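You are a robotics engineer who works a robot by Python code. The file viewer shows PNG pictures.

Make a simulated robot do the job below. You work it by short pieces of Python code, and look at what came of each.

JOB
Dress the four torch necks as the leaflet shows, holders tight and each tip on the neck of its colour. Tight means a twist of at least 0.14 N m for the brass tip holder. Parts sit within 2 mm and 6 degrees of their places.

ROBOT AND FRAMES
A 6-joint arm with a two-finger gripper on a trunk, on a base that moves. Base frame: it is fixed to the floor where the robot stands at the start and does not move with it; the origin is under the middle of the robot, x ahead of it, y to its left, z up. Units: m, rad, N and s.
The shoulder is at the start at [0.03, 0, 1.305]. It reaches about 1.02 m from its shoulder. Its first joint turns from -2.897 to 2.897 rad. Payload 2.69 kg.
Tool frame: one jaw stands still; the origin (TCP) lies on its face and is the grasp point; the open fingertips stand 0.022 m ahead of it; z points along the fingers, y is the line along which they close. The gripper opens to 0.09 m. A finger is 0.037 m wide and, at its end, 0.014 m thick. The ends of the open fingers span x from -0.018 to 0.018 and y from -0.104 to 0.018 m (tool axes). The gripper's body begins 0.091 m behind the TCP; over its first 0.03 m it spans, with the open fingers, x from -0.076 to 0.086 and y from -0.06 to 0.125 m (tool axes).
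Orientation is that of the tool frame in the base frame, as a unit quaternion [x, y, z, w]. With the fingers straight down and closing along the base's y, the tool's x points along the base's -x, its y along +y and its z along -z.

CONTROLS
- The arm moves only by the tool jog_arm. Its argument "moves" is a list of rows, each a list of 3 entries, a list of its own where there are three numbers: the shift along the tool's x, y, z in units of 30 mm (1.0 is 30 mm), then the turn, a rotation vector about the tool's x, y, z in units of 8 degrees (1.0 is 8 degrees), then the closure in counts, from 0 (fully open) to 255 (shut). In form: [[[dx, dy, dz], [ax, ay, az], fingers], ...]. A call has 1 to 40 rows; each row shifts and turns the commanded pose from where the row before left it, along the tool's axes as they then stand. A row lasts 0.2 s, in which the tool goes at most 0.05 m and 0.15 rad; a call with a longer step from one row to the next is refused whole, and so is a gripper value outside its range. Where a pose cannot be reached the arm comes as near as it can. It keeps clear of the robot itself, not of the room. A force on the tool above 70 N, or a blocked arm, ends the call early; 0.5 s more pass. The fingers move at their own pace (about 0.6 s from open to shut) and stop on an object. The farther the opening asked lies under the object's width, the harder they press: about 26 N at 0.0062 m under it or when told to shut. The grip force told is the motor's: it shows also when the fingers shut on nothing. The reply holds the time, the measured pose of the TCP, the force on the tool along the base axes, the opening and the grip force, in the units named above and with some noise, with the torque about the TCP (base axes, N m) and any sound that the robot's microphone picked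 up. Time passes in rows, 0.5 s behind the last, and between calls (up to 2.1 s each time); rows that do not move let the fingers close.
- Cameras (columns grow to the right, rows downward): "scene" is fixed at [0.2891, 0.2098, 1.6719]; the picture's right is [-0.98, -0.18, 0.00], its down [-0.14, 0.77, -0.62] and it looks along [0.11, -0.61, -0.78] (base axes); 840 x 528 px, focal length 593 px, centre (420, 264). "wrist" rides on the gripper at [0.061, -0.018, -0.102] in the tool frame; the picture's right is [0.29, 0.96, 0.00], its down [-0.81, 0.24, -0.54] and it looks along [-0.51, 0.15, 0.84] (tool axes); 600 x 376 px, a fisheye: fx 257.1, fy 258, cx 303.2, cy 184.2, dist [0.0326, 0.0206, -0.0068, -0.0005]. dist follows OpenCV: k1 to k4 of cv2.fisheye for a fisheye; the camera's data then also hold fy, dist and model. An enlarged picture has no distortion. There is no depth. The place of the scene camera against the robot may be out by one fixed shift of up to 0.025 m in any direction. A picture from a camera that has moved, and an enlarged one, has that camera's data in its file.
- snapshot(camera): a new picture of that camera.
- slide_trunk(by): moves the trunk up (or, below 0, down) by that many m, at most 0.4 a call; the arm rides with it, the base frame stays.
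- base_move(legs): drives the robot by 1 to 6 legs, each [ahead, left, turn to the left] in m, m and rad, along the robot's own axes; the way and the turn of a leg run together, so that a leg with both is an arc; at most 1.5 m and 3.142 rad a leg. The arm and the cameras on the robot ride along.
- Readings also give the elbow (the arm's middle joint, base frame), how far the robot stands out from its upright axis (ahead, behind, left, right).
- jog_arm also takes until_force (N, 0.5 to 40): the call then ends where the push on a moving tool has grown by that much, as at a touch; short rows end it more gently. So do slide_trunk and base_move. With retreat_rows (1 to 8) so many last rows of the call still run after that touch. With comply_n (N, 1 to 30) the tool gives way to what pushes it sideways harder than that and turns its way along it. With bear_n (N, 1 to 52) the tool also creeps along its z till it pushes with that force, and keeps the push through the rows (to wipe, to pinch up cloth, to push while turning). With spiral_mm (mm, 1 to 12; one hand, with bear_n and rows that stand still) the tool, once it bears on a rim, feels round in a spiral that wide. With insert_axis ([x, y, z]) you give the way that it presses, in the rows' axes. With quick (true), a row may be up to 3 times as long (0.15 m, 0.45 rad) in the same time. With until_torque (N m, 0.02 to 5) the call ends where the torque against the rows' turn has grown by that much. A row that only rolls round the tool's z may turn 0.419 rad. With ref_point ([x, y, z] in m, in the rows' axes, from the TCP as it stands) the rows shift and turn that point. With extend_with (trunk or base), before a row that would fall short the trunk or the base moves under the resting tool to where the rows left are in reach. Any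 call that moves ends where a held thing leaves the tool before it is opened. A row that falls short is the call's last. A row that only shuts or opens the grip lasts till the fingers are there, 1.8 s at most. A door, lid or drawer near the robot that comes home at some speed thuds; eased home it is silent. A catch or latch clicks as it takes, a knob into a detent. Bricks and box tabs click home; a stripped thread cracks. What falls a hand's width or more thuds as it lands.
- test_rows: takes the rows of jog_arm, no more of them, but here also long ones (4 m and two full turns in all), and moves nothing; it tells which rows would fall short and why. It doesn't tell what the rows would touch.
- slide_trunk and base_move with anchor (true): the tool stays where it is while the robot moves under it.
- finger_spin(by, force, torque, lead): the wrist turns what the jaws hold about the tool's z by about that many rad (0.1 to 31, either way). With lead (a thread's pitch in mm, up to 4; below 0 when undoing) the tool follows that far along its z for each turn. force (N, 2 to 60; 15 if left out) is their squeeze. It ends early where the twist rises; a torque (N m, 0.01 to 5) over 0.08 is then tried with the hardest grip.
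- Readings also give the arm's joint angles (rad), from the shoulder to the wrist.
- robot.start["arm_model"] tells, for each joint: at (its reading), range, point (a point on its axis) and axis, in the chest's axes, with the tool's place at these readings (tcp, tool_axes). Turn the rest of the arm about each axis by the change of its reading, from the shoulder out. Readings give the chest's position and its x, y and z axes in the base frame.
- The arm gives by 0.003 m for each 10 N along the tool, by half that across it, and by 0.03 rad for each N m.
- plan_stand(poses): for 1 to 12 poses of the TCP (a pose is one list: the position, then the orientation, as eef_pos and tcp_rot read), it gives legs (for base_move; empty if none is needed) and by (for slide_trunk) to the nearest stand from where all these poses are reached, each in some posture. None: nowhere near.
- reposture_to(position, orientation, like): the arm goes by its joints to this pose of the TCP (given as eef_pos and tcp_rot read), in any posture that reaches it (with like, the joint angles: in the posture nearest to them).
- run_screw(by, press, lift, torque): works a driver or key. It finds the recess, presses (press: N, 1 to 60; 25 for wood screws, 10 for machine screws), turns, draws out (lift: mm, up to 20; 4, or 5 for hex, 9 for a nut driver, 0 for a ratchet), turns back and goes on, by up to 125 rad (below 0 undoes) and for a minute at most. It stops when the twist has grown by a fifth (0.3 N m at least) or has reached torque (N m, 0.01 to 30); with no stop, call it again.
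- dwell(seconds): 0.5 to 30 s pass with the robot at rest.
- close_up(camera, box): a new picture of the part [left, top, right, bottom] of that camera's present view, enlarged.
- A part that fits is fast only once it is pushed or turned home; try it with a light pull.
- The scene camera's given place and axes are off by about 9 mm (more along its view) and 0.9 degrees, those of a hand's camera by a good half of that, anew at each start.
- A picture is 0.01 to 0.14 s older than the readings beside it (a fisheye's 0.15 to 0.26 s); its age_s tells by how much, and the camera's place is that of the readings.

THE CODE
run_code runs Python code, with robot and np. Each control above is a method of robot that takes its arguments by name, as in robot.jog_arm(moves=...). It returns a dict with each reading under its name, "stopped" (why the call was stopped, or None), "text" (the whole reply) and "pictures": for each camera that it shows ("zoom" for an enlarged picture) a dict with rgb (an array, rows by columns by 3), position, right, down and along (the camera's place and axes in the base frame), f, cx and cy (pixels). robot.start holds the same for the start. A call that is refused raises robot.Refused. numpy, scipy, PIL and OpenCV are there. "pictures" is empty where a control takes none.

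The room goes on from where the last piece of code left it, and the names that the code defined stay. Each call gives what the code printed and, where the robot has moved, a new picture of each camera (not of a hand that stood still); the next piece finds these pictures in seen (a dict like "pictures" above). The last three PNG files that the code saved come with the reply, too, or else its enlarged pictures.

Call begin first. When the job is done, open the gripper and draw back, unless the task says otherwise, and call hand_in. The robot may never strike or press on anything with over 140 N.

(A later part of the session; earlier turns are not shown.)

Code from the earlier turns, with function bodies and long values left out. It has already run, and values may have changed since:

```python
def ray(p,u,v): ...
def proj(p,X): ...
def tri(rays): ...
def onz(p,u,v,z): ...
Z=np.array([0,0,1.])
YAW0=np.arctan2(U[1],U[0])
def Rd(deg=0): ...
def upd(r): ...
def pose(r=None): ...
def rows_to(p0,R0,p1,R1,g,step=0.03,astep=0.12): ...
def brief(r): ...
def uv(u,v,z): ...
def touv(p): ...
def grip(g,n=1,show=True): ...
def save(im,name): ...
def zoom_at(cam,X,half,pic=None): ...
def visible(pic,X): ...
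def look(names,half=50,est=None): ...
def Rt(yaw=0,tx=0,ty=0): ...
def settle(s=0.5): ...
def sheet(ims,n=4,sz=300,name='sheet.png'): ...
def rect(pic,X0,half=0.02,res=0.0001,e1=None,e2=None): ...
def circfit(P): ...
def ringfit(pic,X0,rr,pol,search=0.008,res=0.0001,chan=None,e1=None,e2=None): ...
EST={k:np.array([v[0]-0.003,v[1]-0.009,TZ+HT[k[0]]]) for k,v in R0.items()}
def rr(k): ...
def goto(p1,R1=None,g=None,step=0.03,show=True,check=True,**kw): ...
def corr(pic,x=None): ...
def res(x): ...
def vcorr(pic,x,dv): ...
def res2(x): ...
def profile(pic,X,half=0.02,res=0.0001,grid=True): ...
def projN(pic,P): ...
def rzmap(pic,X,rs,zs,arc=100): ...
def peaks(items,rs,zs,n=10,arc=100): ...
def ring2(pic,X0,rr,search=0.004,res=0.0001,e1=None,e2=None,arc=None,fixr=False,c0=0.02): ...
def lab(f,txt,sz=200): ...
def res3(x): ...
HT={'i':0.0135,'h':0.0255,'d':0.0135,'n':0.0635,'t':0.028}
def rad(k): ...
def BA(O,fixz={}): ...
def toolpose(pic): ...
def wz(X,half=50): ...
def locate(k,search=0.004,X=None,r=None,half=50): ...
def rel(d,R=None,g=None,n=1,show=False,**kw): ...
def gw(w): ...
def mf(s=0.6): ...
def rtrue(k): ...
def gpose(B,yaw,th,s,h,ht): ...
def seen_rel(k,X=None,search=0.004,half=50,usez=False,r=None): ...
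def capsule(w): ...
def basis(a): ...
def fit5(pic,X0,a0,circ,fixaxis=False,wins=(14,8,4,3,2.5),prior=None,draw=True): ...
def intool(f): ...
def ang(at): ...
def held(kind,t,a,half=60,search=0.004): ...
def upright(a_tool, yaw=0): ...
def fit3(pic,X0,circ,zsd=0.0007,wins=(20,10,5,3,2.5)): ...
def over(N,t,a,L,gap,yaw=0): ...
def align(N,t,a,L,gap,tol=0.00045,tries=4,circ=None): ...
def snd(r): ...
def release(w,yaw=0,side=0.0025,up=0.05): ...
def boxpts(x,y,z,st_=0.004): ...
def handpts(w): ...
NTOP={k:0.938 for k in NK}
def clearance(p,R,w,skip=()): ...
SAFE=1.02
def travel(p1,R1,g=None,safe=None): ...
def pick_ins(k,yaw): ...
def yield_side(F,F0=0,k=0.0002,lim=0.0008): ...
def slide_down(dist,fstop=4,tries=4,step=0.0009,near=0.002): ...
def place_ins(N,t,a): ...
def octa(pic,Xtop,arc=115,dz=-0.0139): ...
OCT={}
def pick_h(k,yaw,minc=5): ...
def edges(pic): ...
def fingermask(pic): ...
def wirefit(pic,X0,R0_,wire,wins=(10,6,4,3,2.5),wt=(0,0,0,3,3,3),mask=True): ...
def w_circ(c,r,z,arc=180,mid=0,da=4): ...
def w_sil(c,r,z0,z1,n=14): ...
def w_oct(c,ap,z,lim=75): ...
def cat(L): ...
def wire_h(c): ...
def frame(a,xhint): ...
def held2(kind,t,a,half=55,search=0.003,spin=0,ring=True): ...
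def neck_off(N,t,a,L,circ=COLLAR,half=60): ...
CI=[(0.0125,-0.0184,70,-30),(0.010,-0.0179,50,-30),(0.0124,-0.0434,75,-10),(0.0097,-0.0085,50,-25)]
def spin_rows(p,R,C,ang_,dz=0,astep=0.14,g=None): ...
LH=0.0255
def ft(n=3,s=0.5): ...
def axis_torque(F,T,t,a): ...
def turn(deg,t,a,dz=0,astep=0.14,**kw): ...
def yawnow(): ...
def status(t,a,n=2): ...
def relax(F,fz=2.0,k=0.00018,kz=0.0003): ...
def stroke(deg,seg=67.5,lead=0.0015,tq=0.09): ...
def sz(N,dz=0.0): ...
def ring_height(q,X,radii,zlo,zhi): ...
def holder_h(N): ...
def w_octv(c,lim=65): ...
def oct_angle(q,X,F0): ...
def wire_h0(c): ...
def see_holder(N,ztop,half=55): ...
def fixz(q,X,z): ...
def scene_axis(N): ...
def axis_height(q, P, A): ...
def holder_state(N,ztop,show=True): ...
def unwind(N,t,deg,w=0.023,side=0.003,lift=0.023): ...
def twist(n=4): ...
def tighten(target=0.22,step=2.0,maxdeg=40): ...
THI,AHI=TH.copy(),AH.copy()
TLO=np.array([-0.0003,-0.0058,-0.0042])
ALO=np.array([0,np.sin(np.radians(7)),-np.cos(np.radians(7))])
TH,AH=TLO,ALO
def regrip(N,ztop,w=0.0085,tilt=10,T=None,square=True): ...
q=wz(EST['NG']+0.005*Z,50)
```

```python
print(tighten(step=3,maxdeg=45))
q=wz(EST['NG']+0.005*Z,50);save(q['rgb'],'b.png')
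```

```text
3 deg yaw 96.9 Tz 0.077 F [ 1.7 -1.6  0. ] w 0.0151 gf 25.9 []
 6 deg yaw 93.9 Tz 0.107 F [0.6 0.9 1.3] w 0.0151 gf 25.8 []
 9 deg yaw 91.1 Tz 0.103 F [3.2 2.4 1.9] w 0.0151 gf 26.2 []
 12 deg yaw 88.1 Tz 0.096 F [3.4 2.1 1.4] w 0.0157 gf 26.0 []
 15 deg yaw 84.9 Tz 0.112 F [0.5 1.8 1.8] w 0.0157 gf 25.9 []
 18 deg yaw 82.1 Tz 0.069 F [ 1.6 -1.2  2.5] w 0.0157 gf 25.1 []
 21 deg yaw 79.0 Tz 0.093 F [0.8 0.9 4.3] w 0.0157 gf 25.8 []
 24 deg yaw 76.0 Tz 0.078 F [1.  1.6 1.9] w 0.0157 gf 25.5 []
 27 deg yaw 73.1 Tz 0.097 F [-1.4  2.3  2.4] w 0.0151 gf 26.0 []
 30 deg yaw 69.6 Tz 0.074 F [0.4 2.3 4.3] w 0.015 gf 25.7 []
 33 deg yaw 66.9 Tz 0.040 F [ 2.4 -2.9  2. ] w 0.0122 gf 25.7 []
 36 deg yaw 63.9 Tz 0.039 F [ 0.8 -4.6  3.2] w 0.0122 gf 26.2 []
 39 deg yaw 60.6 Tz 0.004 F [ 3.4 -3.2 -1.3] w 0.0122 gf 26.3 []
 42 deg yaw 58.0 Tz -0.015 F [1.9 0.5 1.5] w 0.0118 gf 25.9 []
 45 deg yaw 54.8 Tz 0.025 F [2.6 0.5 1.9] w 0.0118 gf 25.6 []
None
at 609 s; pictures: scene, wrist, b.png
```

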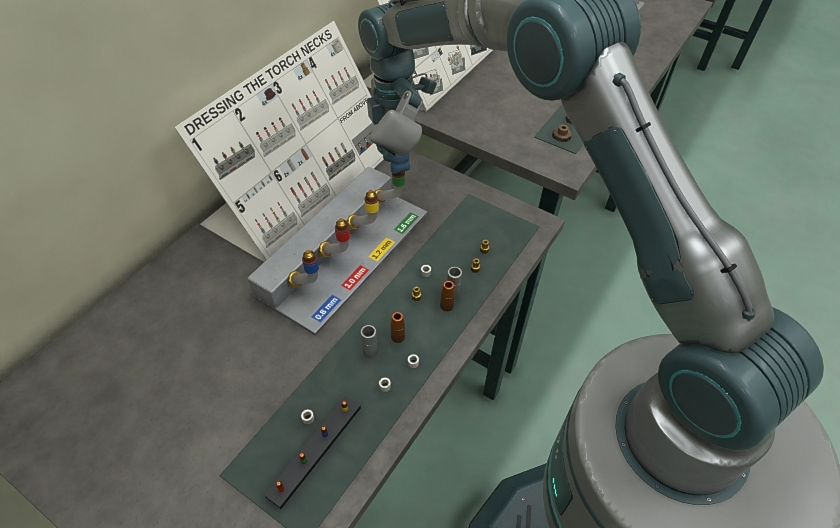

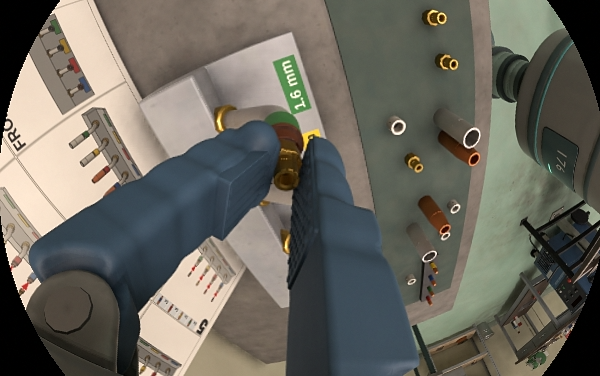

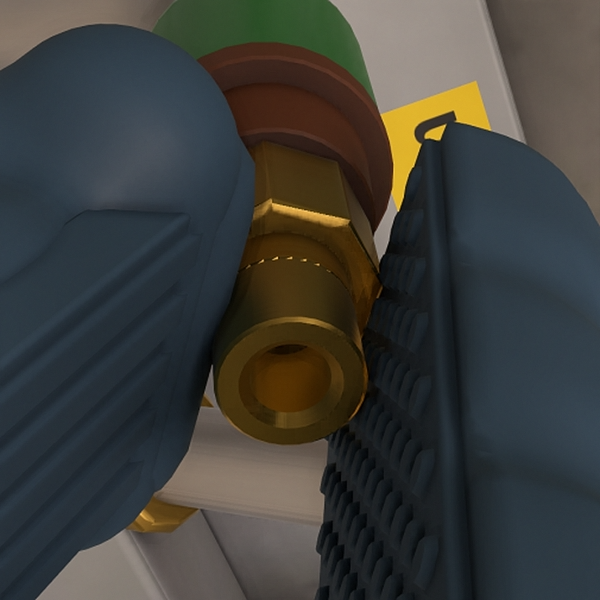

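```python
grip(gw(0.024));rel(Rd(yawnow())[:,1]*0.003);settle()
f=regrip('NG',0.9545,w=0,tilt=7)
status(TH,AH,2)
y0=yawnow()
r=turn(-16,TH,AH,astep=0.02,until_torque=0.18);print(brief(r),snd(r),yawnow()-y0)
for i in range(5):
    r=settle();print(round(axis_torque(np.array(r['mean force']),np.array(r['torque']),TH,AH),3),r['mean force'],r['gripper_width'])
q=wz(EST['NG']+0.005*Z,50);save(q['rgb'],'b.png')
```

```text
t=609.3 p=[0.473, -0.6149, 0.9549] F=[-1.8, 1.6, 1.3] T=[0.06, 0.04, 0.0] w=0.0239 gf=0.0 stop=None
holder in tool [ 1.3 -8.9 -1.4] top [ 681.  -384.   954.7] flat off -3.5 0.4 0.72
yaw 52 F [ 1.2 -2.3  0. ] T [0.02 0.01 0.05] Tz 0.051 top [ 680.7 -382.8  955.6] w 0.0153 gf 25.8
t=617.6 p=[0.4719, -0.6145, 0.9523] F=[0.3, 0.9, 0.4] T=[-0.01, -0.03, 0.03] w=0.0153 gf=26.1 stop=stopped in row 4: the torque grew by the amount asked; the commanded pose is now the measured one ['stopped in row 4: the torque grew by the amount asked; the commanded pose is now the measured one'] -4.153005428364402
0.03 [1.02, 1.41, 0.27] 0.0153
-0.058 [0.74, 1.32, 0.2] 0.0153
0.004 [0.35, 1.42, 0.09] 0.0153
0.025 [0.13, 1.48, -0.3] 0.0153
-0.008 [0.67, 1.59, -0.24] 0.0153
at 620 s; pictures: scene, wrist, b.png
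```

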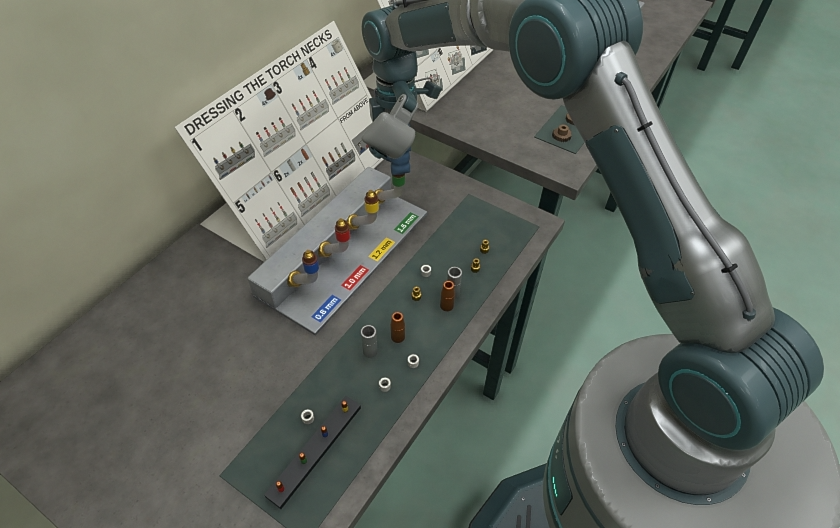

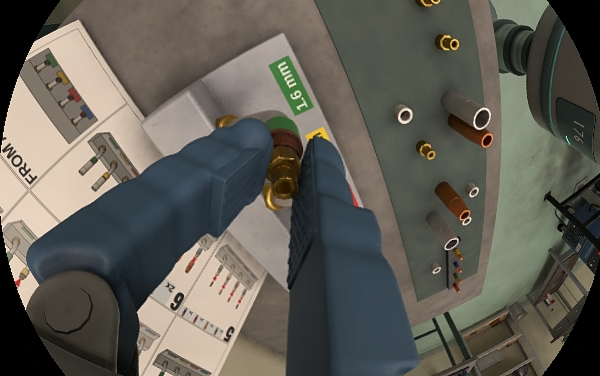

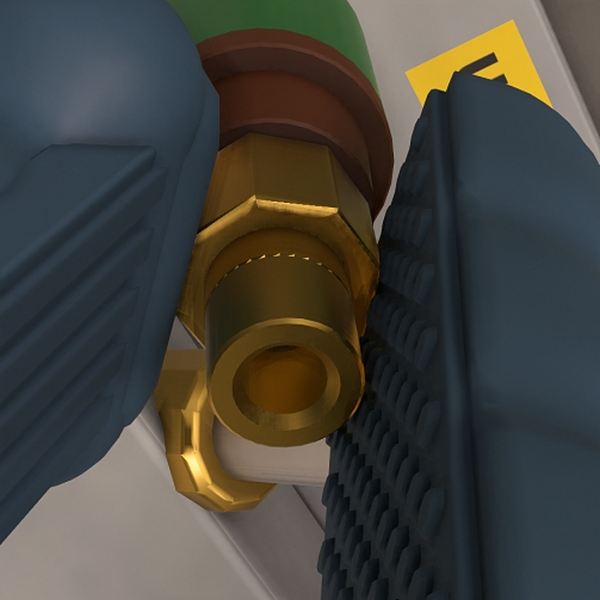

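```python
def nut_angle(N,ztop):
    tt,sp,f=see_holder(N,ztop);q=f['pic'];x=-f['R'][:,0];a=np.degrees(np.arctan2(x[1],x[0])-YAW0)
    return round(float((a+22.5)%45-22.5),1)
a0=nut_angle('NG',0.9548);y0=yawnow()
r=turn(-12,TH,AH,astep=0.02,until_torque=0.23);print(brief(r),snd(r),yawnow()-y0);settle()
a1=nut_angle('NG',0.9548);print(a0,a1)
```

```text
holder in tool [-0.7 -5.7 -4.6] top [ 681.2 -383.2  955.2] flat off 3.5 0.4 0.81
t=621.1 p=[0.4744, -0.6148, 0.9519] F=[0.8, 1.6, 0.3] T=[0.05, 0.0, 0.04] w=0.0153 gf=25.8 stop=stopped in row 3: the torque grew by the amount asked; the commanded pose is now the measured one ['stopped in row 3: the torque grew by the amount asked; the commanded pose is now the measured one'] -0.9134331794231088
holder in tool [-0.6 -5.7 -4.5] top [ 681.7 -381.9  954.5] flat off 3.5 0.4 0.79
5.9 5.1
at 622 s; pictures: scene, wrist, 1292_zoom.png, 1296_zoom.png
```

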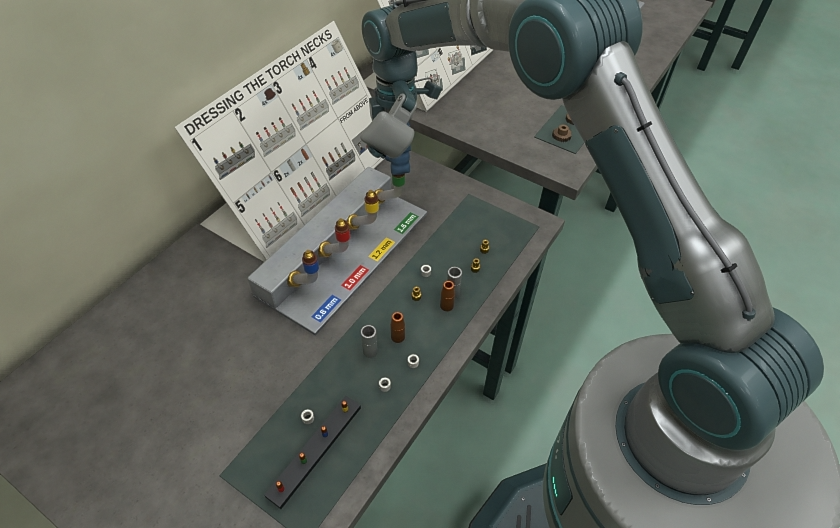

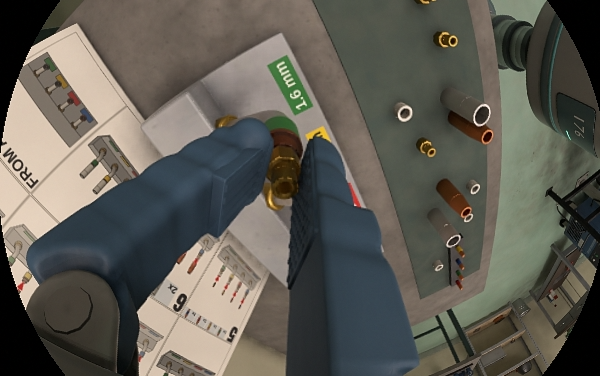

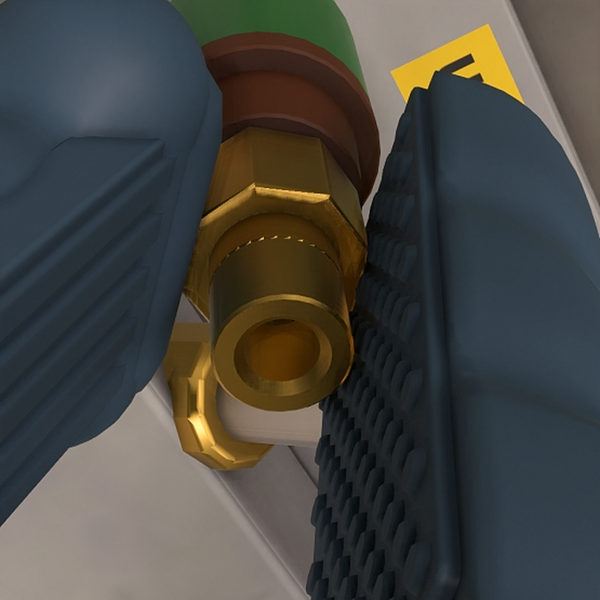

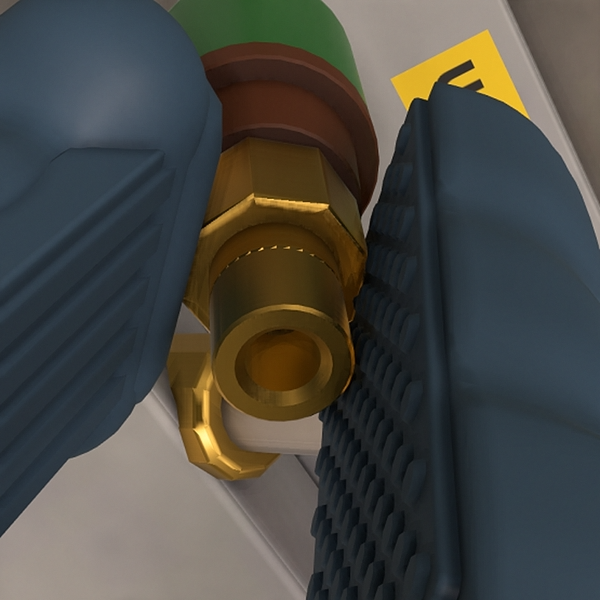

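```python
def letgo(w=0.024,side=0.003,up=0.05):
    yh=Rd(yawnow())[:,1];grip(gw(w),show=False);rel(yh*side);rel([0,0,0.012],n=3);r=rel([0,0,up-0.012],n=2);print(snd(r),brief(r))
letgo();NTOP['NG']=0.955
def goto_yaw(p1,R1,yaw1,g=None):
    # keep the wrist from taking the short way through its limit
    y0=yawnow();p,R=pose()
    if abs(yaw1-y0)>150: goto((p+p1)/2,Rd((y0+yaw1)/2),g=g,show=False,step=0.035)
    goto(p1,R1,g=g,show=False,step=0.035)
def travel(p1,R1,g=None,safe=None):
    safe=safe or SAFE
    p,R=pose()
    if p[2]<safe-0.005: goto([p[0],p[1],safe],R,show=False)
    x=-R1[:,0];y1=np.degrees((np.arctan2(x[1],x[0])-YAW0+np.pi)%(2*np.pi)-np.pi)
    goto_yaw(np.array([p1[0],p1[1],max(safe,p1[2])]),R1,y1,g)
    if safe-p1[2]>0.06: goto([p1[0],p1[1],p1[2]+0.04],R1,show=False)
    goto(p1,R1,step=0.015,show=False);settle()
SAFE=1.03
t,a,f=pick_h('h2',71)
t,a,f=held2('h',t,a);save(f['vis'],'a.png')
```

```text
[] t=625.2 p=[0.472, -0.6113, 0.9994] F=[0.6, -0.2, -0.4] T=[-0.01, 0.0, 0.0] w=0.0238 gf=0.0 stop=None
clear (18.4, 'h3')
to go [ -0.9  -1.2 -25. ] 0.96 0.0058965229021263835 (24, 0.78)
to go [ 0.8  1.  -8.9] 0.94
t=634.5 p=[0.2902, -0.5679, 0.8109] F=[0.3, 0.4, 0.4] T=[0.01, -0.02, 0.02] w=0.0193 gf=0.0 stop=None
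left [ 1.3 -2.4  2.3]
t=635.8 p=[0.2906, -0.57, 0.8106] F=[1.2, 0.7, 1.1] T=[0.02, 0.01, -0.01] w=0.0121 gf=10.6 stop=None
held [ 1.42 -5.05  0.36] [-0.6 10.9] world axis [-2.4  1.4] 0.79
t=637.4 p=[0.2906, -0.5699, 0.8258] F=[-0.4, 0.8, 0.2] T=[-0.03, -0.03, 0.02] w=0.0115 gf=10.3 stop=None
held [ 1.4  -5.03  0.31] [-1.  10.9] world axis [-2.2  1.8] 0.87
at 637 s; pictures: scene, wrist, a.png
```

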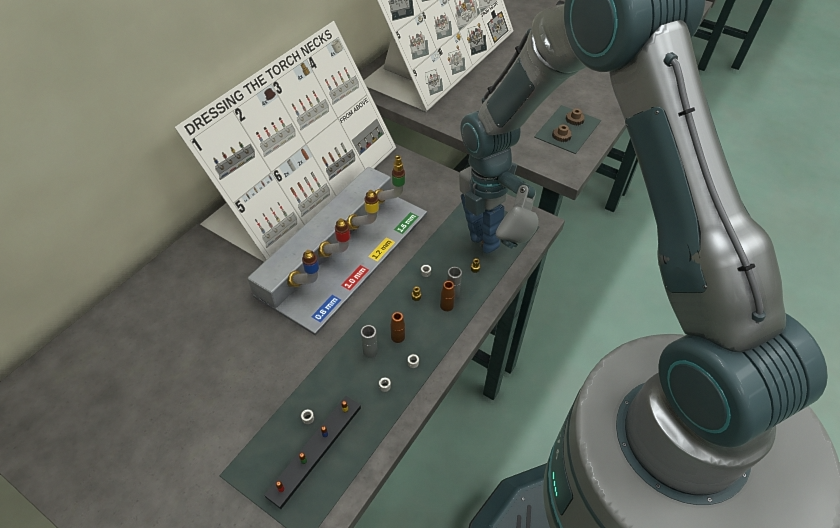

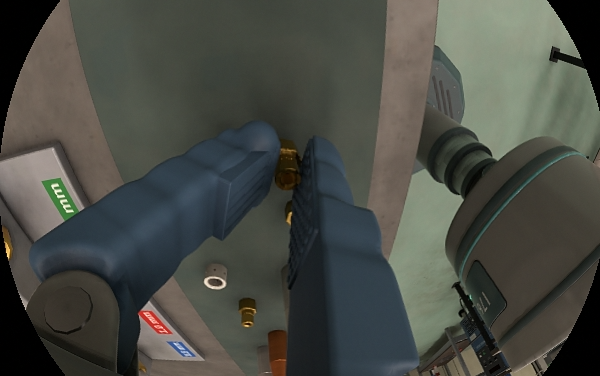

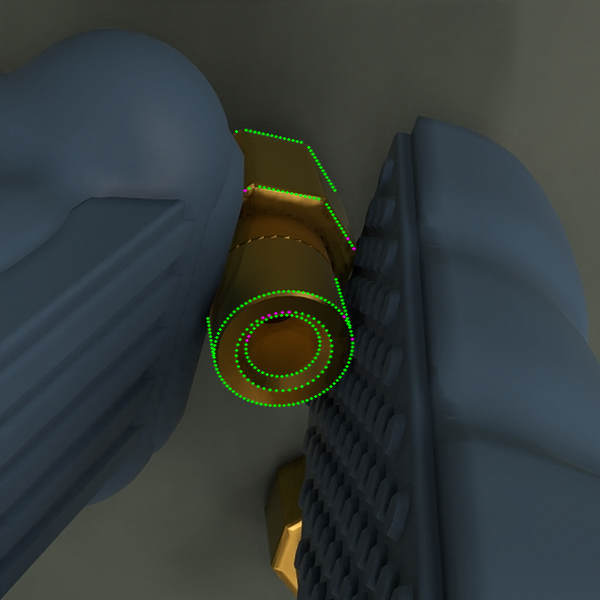

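```python
def start_holder(N,t,a,yaw=125):
    global TH,AH
    b=t-a*LH;a=a*[0.4,1,1];a/=np.linalg.norm(a);t=b+a*LH
    print('spin clearance',min(clearance(*over(N,t,a,LH,-0.012,yaw=y),0.024,[N]) for y in range(-180,180,30)))
    pp,Rp=over(N,t,a,LH,0.007,yaw=yaw);travel(pp,Rp)
    p,R=pose();tx=robot.test_rows(moves=spin_rows(p,R,EST[N],np.radians(-275)))['text'];assert 'every row' in tx,tx
    t2,a2,f1=held2('h',t,a);assert np.linalg.norm((t2-t)[1])<0.001
    d,f=align(N,t,a,LH,0.002,circ=CI)
    r=rel([0,0,-0.009],n=15,until_force=3,show=True);F=mf()
    d,f=neck_off(N,t,a,LH,CI);print('on stud',np.round(touv(d)*1000,1),F);save(f['vis'],'a.png')
    if d[2]<0.0015: raise RuntimeError('not on the stud')
    TH,AH=t,a
    relax(F,3.0);status(t,a,1)
    for i in range(6):
        r=turn(-45,t,a,dz=-0.0002,until_torque=0.12);F,T=status(t,a,1)
        if r['stopped']: print(snd(r));raise RuntimeError('twist at start')
        relax(F,2.5 if i<5 else 0)
    rel([0,0,0.002]);F,T=status(t,a,1);rel([0,0,-0.002]);settle()
    return F
F=start_holder('NY',t,a)
```

```text
spin clearance (16.1, 'NG')
held [ 0.14 -4.68  2.06] [-2.6 11.5] world axis [-1.7  1.3] 0.73
 off [ 1.29 -2.29 -3.96] 0.84
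 off [-0.33  0.29 -1.61] 0.79
t=647.0 p=[0.5051, -0.5438, 0.9632] F=[1.0, 1.2, -0.7] T=[0.0, 0.06, 0.0] w=0.0116 gf=9.5 stop=stopped in row 13: the force on the tool changed by as much as was asked; the commanded pose now lies on the row's line, as far along as the tool got
on stud [ 0.3 -0.1  4.7] [ 1.    1.23 -1.35]
yaw 125 F [0.8 1.7 2.9] T [-0.01  0.07 -0.01] Tz -0.019 top [ 683.5 -299.4  961.8] w 0.0116 gf 9.5
yaw 80 F [-4.6  3.   4.2] T [0.04 0.06 0.01] Tz 0.019 top [ 683.5 -299.5  962.4] w 0.0113 gf 8.7
yaw 34 F [-4.2  1.1  4.2] T [ 0.01  0.07 -0.02] Tz 0.002 top [ 682.3 -297.5  962.9] w 0.0113 gf 9.0
yaw -10 F [0.2 6.9 2.6] T [ 0.07 -0.01 -0.03] Tz -0.003 top [ 681.9 -298.1  962.2] w 0.0113 gf 9.1
yaw -55 F [0.2 4.9 2.1] T [ 0.01  0.01 -0.05] Tz -0.025 top [ 681.8 -296.6  961.9] w 0.0113 gf 9.1
yaw -100 F [ 5.9 -0.3  0.4] T [-0.03 -0.06 -0.04] Tz -0.017 top [ 682.2 -296.5  960.6] w 0.0113 gf 9.6
yaw -145 F [ 4.9 -0.5  2.9] T [ 0.02 -0.04 -0.06] Tz -0.035 top [ 683.5 -296.   961.3] w 0.0113 gf 9.4
yaw -145 F [ 4.5 -1.2 -1.3] T [ 0.03 -0.05 -0.03] Tz -0.006 top [ 683.5 -296.   961.3] w 0.0113 gf 9.3
at 664 s; pictures: scene, wrist, a.png
```

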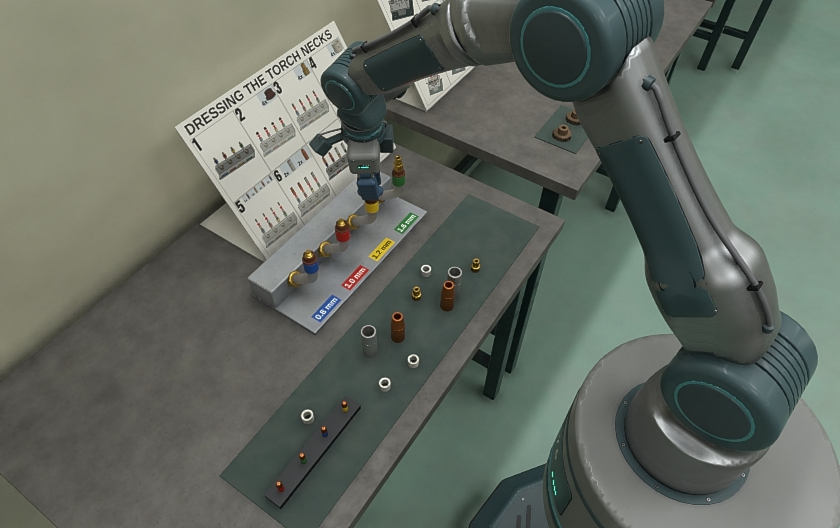

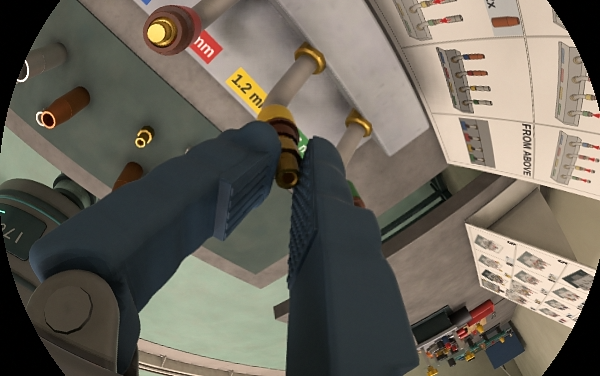

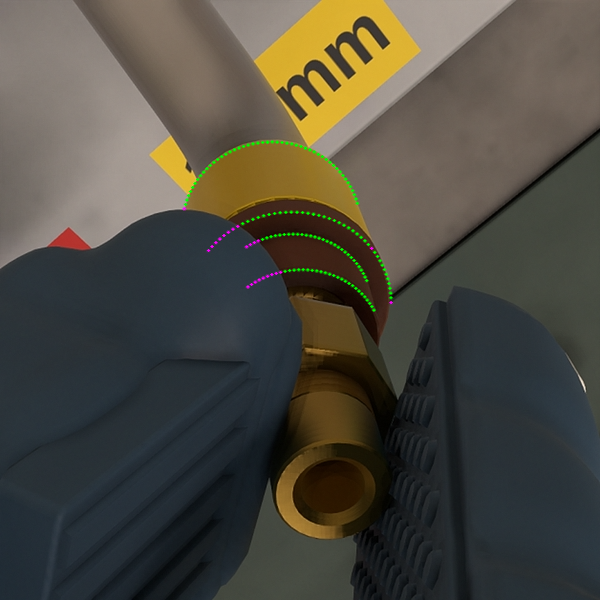

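```python
def run_down(N,ztop,maxs=6):
    global TH,AH
    for i in range(maxs):
        y=yawnow();back=45*np.floor((132-y)/45)
        unwind(N,TH,back);TH,AH=THI,AHI
        regrip(N,ztop,tilt=10)
        deg=45*np.floor((yawnow()+152)/45)
        d,hit=stroke(deg,seg=67.5 if ztop>0.9568 else 45);ztop=max(0.9548,ztop-0.0015*d/360)
        print('stroke',i,round(d),hit,round(ztop,4))
        if hit:return True
    return False
print(run_down('NY',0.9598))
q=wz(EST['NY']+0.005*Z,50);save(q['rgb'],'b.png')
```

```text
back down [  0.5  -2.7 -20.8] 0.92
holder in tool [ 0.8 -7.9  2.7] top [ 681.1 -298.5  961.8] flat off 1.5 0.41 0.68
yaw 59 F [0.7 1.6 0.2] T [ 0.01 -0.03 -0.03] Tz -0.038 top [ 682.9 -296.9  959.4] w 0.011 gf 13.7
yaw -9 F [-1.1  4.   1.5] T [ 0.06 -0.06 -0.01] Tz 0.004 top [ 683.5 -298.   959.3] w 0.011 gf 14.0
yaw -76 F [4.4 1.6 0.1] T [-0.04 -0.03  0.  ] Tz 0.010 top [ 682.5 -297.6  959.6] w 0.011 gf 13.7
yaw -144 F [1.4 0.2 0.2] T [-0.02 -0.03 -0.02] Tz -0.013 top [ 682.  -297.4  957.8] w 0.011 gf 13.5
stroke 0 270 False 0.9587
 back down [ -1.7  -1.1 -23. ] 0.94
holder in tool [ 1.1 -8.6  0.3] top [ 683.3 -298.5  959.9] flat off 0.5 0.4 0.76
yaw 59 F [2.  1.4 0.3] T [0.08 0.01 0.01] Tz -0.002 top [ 682.7 -297.9  957.4] w 0.0121 gf 14.7
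yaw -8 F [-1.4  1.5 -0.1] T [ 0.02 -0.01 -0.03] Tz -0.021 top [ 683.9 -296.4  956.3] w 0.0117 gf 14.6
yaw -76 F [ 4.3 -1.   0.1] T [-0.04 -0.08  0.01] Tz 0.007 top [ 683.3 -297.1  956.5] w 0.0117 gf 14.4
yaw -143 F [ 0.8 -2.9  0. ] T [-0.05 -0.05 -0.01] Tz -0.010 top [ 683.6 -297.2  956.2] w 0.0117 gf 14.1
stroke 1 270 False 0.9575
 back down [ -1.6  -0.2 -22.9] 0.93
holder in tool [ 0.3 -8.9  0.3] top [ 681.5 -298.3  957. ] flat off 0.5 0.45 0.67
yaw 60 F [3.4 4.6 0.5] T [ 0.04 -0.01  0.06] Tz 0.033 top [ 683.6 -296.6  955.4] w 0.0117 gf 13.1
yaw -7 F [ 6.2 -2.4 -0. ] T [ 0.01 -0.03  0.07] Tz 0.037 top [ 684.  -296.   956.2] w 0.0117 gf 12.7
yaw -75 F [-0.3 -2.8  0. ] T [-0.02 -0.02  0.  ] Tz -0.014 top [ 682.6 -297.6  955.7] w 0.0117 gf 12.9
yaw -142 F [-2.4 -1.5  0.1] T [-0.04 -0.01  0.03] Tz 0.016 top [ 682.3 -297.2  955.2] w 0.0117 gf 13.1
stroke 2 270 False 0.9564
 back down [ -0.9  -0.2 -21.3] 0.93
holder in tool [-1.  -9.1  1.1] top [ 682.9 -299.2  956.3] flat off 2.5 0.45 0.7
yaw 85 F [ 0.4 -0.3  1.6] T [-0.01  0.03  0.01] Tz 0.010 top [ 682.9 -296.6  954.4] w 0.0116 gf 14.4
yaw 40 F [ 1.5 -0.  -0.1] T [ 0.02 -0.01 -0.06] Tz -0.067 top [ 682.5 -296.4  955.8] w 0.0116 gf 14.9
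yaw -5 F [-0.8 -2.1 -0.2] T [ 0.03 -0.04 -0.03] Tz -0.030 top [ 683.1 -296.6  954.7] w 0.0116 gf 15.3
yaw -50 F [ 1.  -2.4 -0.1] T [-0.02 -0.07  0.  ] Tz -0.013 top [ 682.6 -296.2  955.6] w 0.0116 gf 15.0
yaw -95 F [-1.  -1.8 -0.2] T [-0.04 -0.04  0.  ] Tz -0.010 top [ 683.  -297.9  955.4] w 0.0116 gf 14.4
yaw -140 F [-0.4 -3.2  2.1] T [-0.09  0.03  0.01] Tz 0.003 top [ 682.9 -297.9  954.8] w 0.0116 gf 14.6
stroke 3 270 False 0.9553
 back down [  0.1   0.4 -21.7] 0.93
holder in tool [-1.6 -7.7  1.6] top [ 682.7 -296.7  954.9] flat off 1.5 0.32 0.7
yaw 86 F [ 4.5 -1.8  0.4] T [-0.01  0.05 -0.03] Tz -0.031 top [ 682.  -296.1  954.7] w 0.0115 gf 13.6
yaw 45 F [ 0.2  0.5 -0.2] T [ 0.06 -0.02 -0.03] Tz -0.032 top [ 683.8 -296.1  954. ] w 0.0115 gf 13.7
['stopped in row 6: the torque grew by the amount asked; the commanded pose is now the measured one']
stroke 4 86 True 0.9549
True
at 800 s; pictures: scene, wrist, b.png
```

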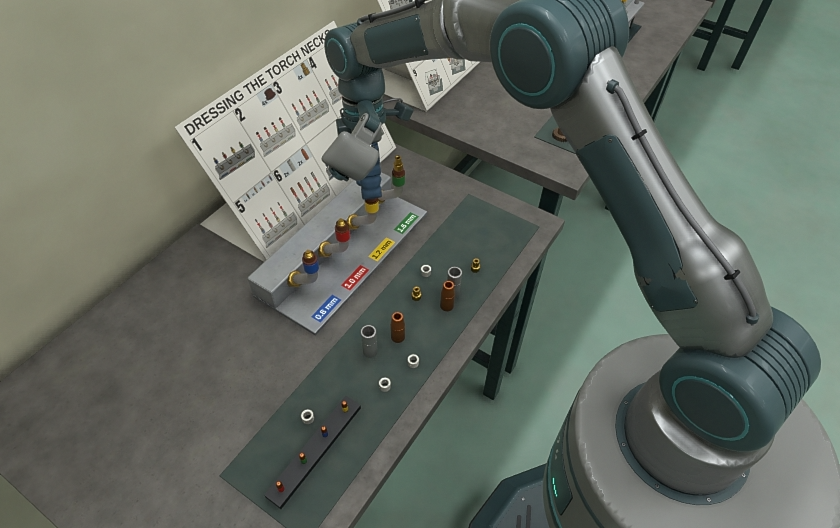

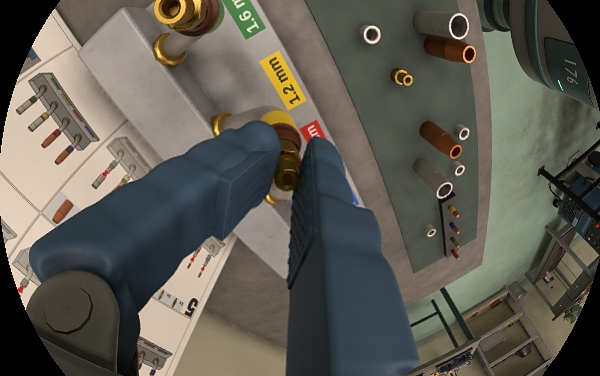

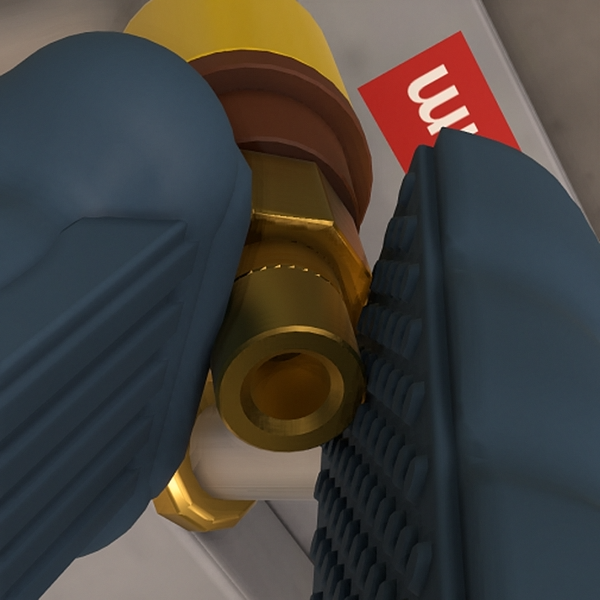

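```python
def final_tight(N,tq=0.23,regr=True):
    global TH,AH
    if regr:
        grip(gw(0.024),show=False);rel(Rd(yawnow())[:,1]*0.003);settle()
        TH,AH=TLO,ALO
        regrip(N,0.9548,w=0,tilt=7)
    status(TH,AH,2);a0=nut_angle(N,0.9548)
    for i in range(8):
        y0=yawnow();r=turn(-20,TH,AH,astep=0.02,until_torque=tq);d=y0-yawnow();s=snd(r);F,T=ft(1)
        a1=nut_angle(N,0.9548);print(' turned',round(d,1),'nut',a0,'->',a1,'w',r['gripper_width'],np.round(F,1),s);a0=a1
        if r['gripper_width']<0.014: return False
        if r['stopped'] and d<2.5 and i>0: return True
        if np.linalg.norm(F[:2])>3: relax(F*[1,1,0],0)
    return False
print(final_tight('NY'))
q=wz(EST['NY']+0.005*Z,50);save(q['rgb'],'b.png')
```

```text
holder in tool [ 0.3 -7.4 -0.2] top [ 682.6 -296.7  955.3] flat off 1.5 0.5 0.72
yaw 47 F [ 1.1 -2.8 -0.2] T [0.02 0.02 0.  ] Tz 0.007 top [ 682.6 -298.1  954.4] w 0.0153 gf 25.9
holder in tool [-0.4 -5.6 -4.1] top [ 682.8 -297.1  955.6] flat off -0.5 0.41 0.8
holder in tool [-0.5 -5.7 -3.8] top [ 681.8 -297.3  954.3] flat off 2.5 0.47 0.75
 turned 19.8 nut 1.9 -> -15.1 w 0.0153 [1.4 0.6 0.1] []
holder in tool [-0.6 -5.7 -3.6] top [ 682.3 -296.8  956.1] flat off 4.5 0.44 0.81
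 turned 16.1 nut -15.1 -> 15.8 w 0.0153 [1.6 1.2 0.2] ['stopped in row 16: the torque grew by the amount asked; the commanded pose is now the measured one']
holder in tool [-0.6 -5.7 -3.4] top [ 682.4 -296.8  955. ] flat off 4.5 0.41 0.83
 turned 0.8 nut 15.8 -> 14.9 w 0.0153 [1.  1.7 2.3] ['stopped in row 3: the torque grew by the amount asked; the commanded pose is now the measured one']
True
at 822 s; pictures: scene, wrist, b.png
```

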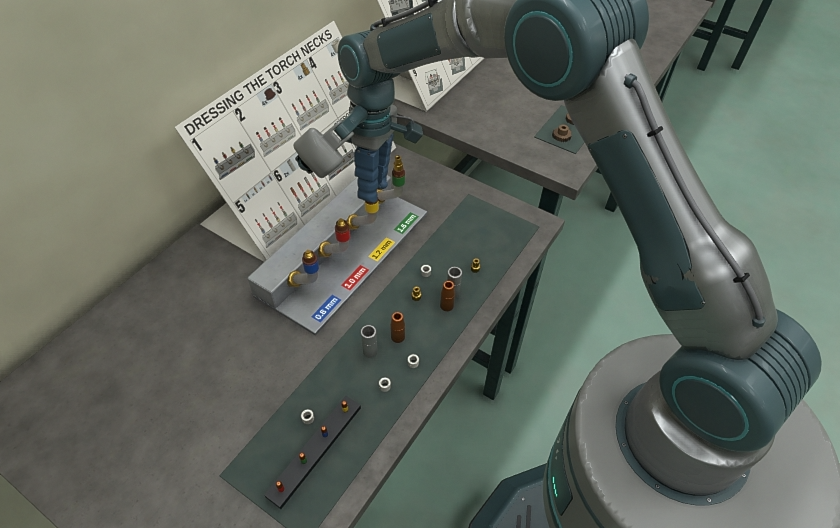

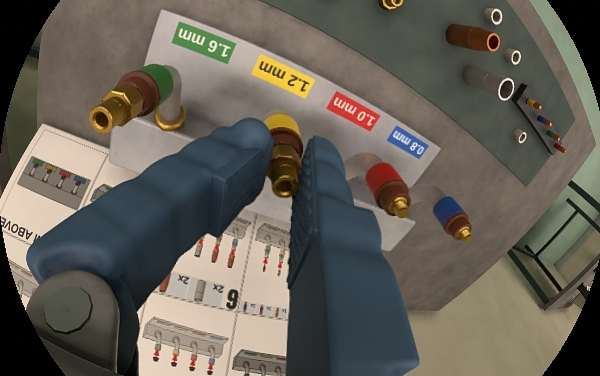

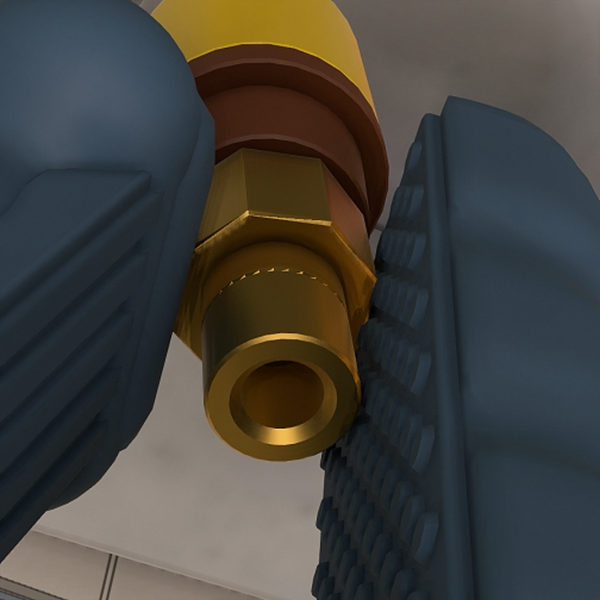

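```python
letgo();NTOP['NY']=0.955
k='h3';opts=[(clearance(*gpose(EST[k]-HT['h']*Z,y,8.4,0.0095,0.012,0.007),0.022,[k]),round(y,1)) for y in OCT[k]+np.arange(-1,4)*45];print(opts)
t,a,f=pick_h(k,max(opts)[1])
t,a,f=held2('h',t,a);save(f['vis'],'b.png')
assert f['inl']>0.65 and abs(ang(a)[1]-11)<3
F=start_holder('NR',t,a)
```

```text
[] t=825.3 p=[0.5118, -0.532, 1.0025] F=[-0.1, 0.2, 0.2] T=[0.0, -0.02, 0.0] w=0.0239 gf=0.1 stop=None
[((32.3, 'nS1'), np.float64(-63.4)), ((27.7, 'nS1'), np.float64(-18.4)), ((24.8, 'nS1'), np.float64(26.6)), ((40.2, 'nS1'), np.float64(71.6)), ((25.8, 'nS1'), np.float64(116.6))]
clear (40.2, 'nS1')
to go [ -0.8  -0.7 -23.2] 0.96 0.005886122669275748 (30, 0.76)
to go [-0.8 -1.1 -7.5] 0.94
t=836.6 p=[0.3031, -0.5207, 0.813] F=[-0.4, 0.5, -0.4] T=[-0.02, 0.04, 0.0] w=0.0191 gf=0.1 stop=None
left [ 0.5  0.3 -1.8]
t=837.8 p=[0.302, -0.519, 0.8142] F=[0.9, 0.2, 0.1] T=[0.01, 0.02, -0.01] w=0.0113 gf=7.2 stop=None
held [ 0.76 -4.93  3.25] [-0.2 12.5] world axis [-3.6  1.8] 0.78
t=839.3 p=[0.3019, -0.5191, 0.8287] F=[1.4, 0.6, -0.6] T=[0.01, 0.02, 0.03] w=0.0113 gf=6.9 stop=None
held [ 0.49 -4.86  3.56] [-0.2 11.6] world axis [-2.7  1.5] 0.86
spin clearance (16.4, 'NY')
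held [-0.83 -4.53  5.57] [-2.3 12.7] world axis [-2.  1.] 0.7
 off [ 1.84 -0.81 -3.94] 0.84
 off [ 1.24  0.14 -2.11] 0.8
 off [-0.17 -0.28 -2.32] 0.81
t=850.6 p=[0.5406, -0.4678, 0.9664] F=[0.4, 0.5, -1.2] T=[0.01, 0.0, 0.0] w=0.0108 gf=6.5 stop=stopped in row 15: the force on the tool changed by as much as was asked; the commanded pose now lies on the row's line, as far along as the tool got
on stud [-0.5  0.9  4.1] [ 0.52  0.55 -1.35]
yaw 125 F [ 0.8 -1.7  3. ] T [ 0.01  0.02 -0.03] Tz -0.023 top [ 684.8 -215.   961.9] w 0.0108 gf 6.5
yaw 80 F [-7.  -1.3  4.4] T [0.02 0.09 0.04] Tz 0.063 top [ 682.7 -215.   963.4] w 0.0108 gf 6.2
yaw 35 F [-6.2  2.5  2.3] T [ 0.03  0.06 -0.02] Tz 0.004 top [ 681.8 -215.   961.9] w 0.0108 gf 6.3
yaw -10 F [0.7 6.8 2. ] T [ 0.1  -0.03 -0.01] Tz 0.006 top [ 680.2 -212.2  961. ] w 0.0108 gf 6.3
yaw -55 F [3.2 5.6 1.6] T [ 0.01 -0.07 -0.05] Tz -0.028 top [ 683.  -209.4  961.3] w 0.0108 gf 6.4
yaw -100 F [2.9 1.5 0.6] T [ 0.03 -0.04  0.  ] Tz 0.012 top [ 682.8 -211.4  961.7] w 0.0108 gf 6.3
yaw -145 F [ 2.5 -3.   3. ] T [ 0.02 -0.02 -0.02] Tz -0.011 top [ 683.1 -212.1  961.1] w 0.0108 gf 6.2
yaw -145 F [ 1.8 -2.6 -0.1] T [ 0.01 -0.05  0.05] Tz 0.056 top [ 683.1 -212.1  961.1] w 0.0108 gf 6.1
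at 869 s; pictures: scene, wrist, b.png, a.png
```

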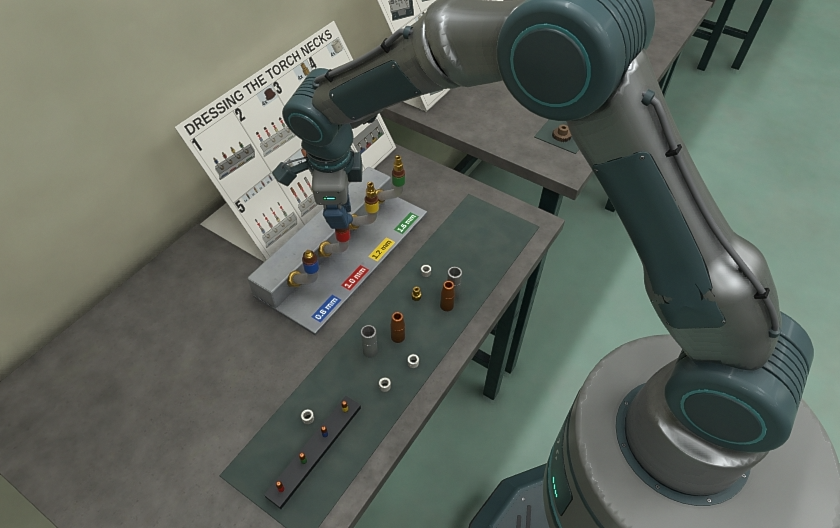

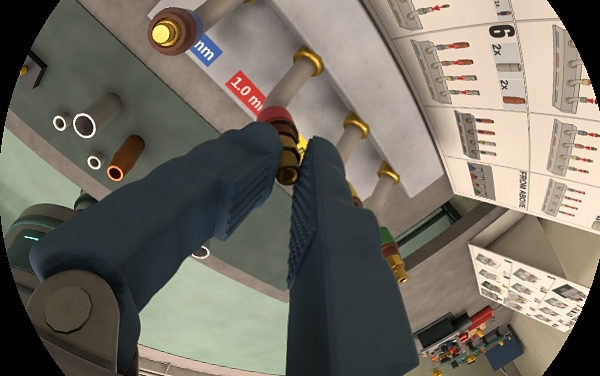

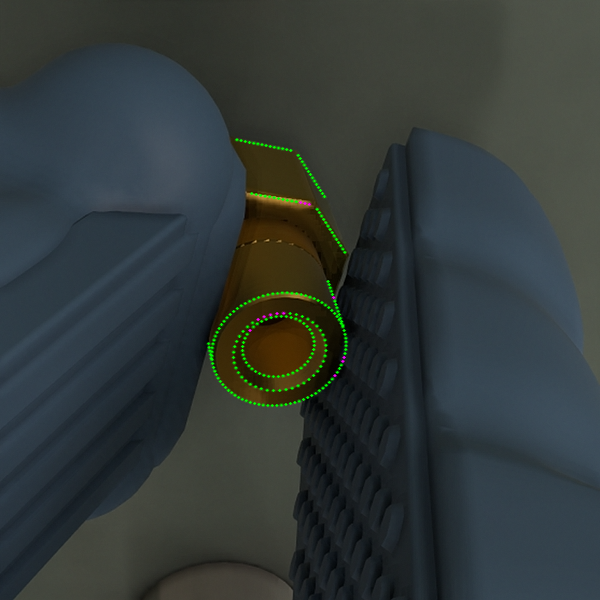

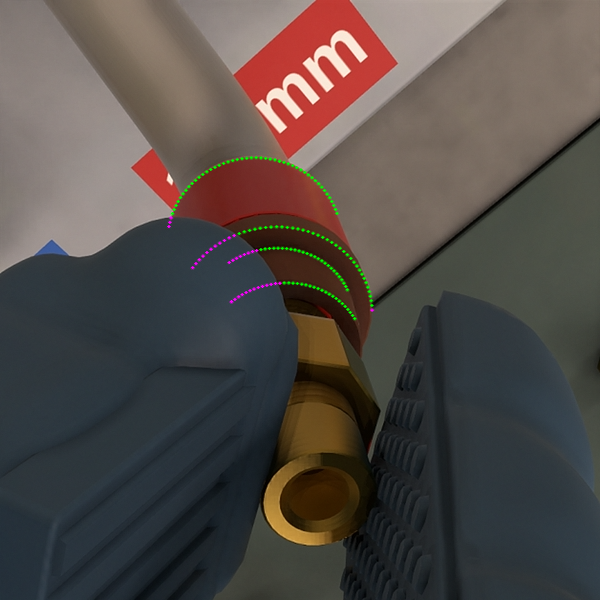

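```python
rel([0,0,0.0035],n=3);F,T=status(TH,AH,2)
q=wz(EST['NR']+0.005*Z,50);save(q['rgb'],'b.png')
rel([0,0,-0.003],n=3);F,T=status(TH,AH,2)
```

```text
yaw -145 F [-0.5  1.9 -1.8] T [ 0.02 -0.02  0.  ] Tz 0.004 top [ 682.1 -212.   963.6] w 0.0107 gf 5.7
yaw -145 F [-1.2  2.1  4.7] T [0.04 0.02 0.  ] Tz -0.004 top [ 682.  -212.   963.4] w 0.0107 gf 5.2
at 872 s; pictures: scene, wrist, b.png
```

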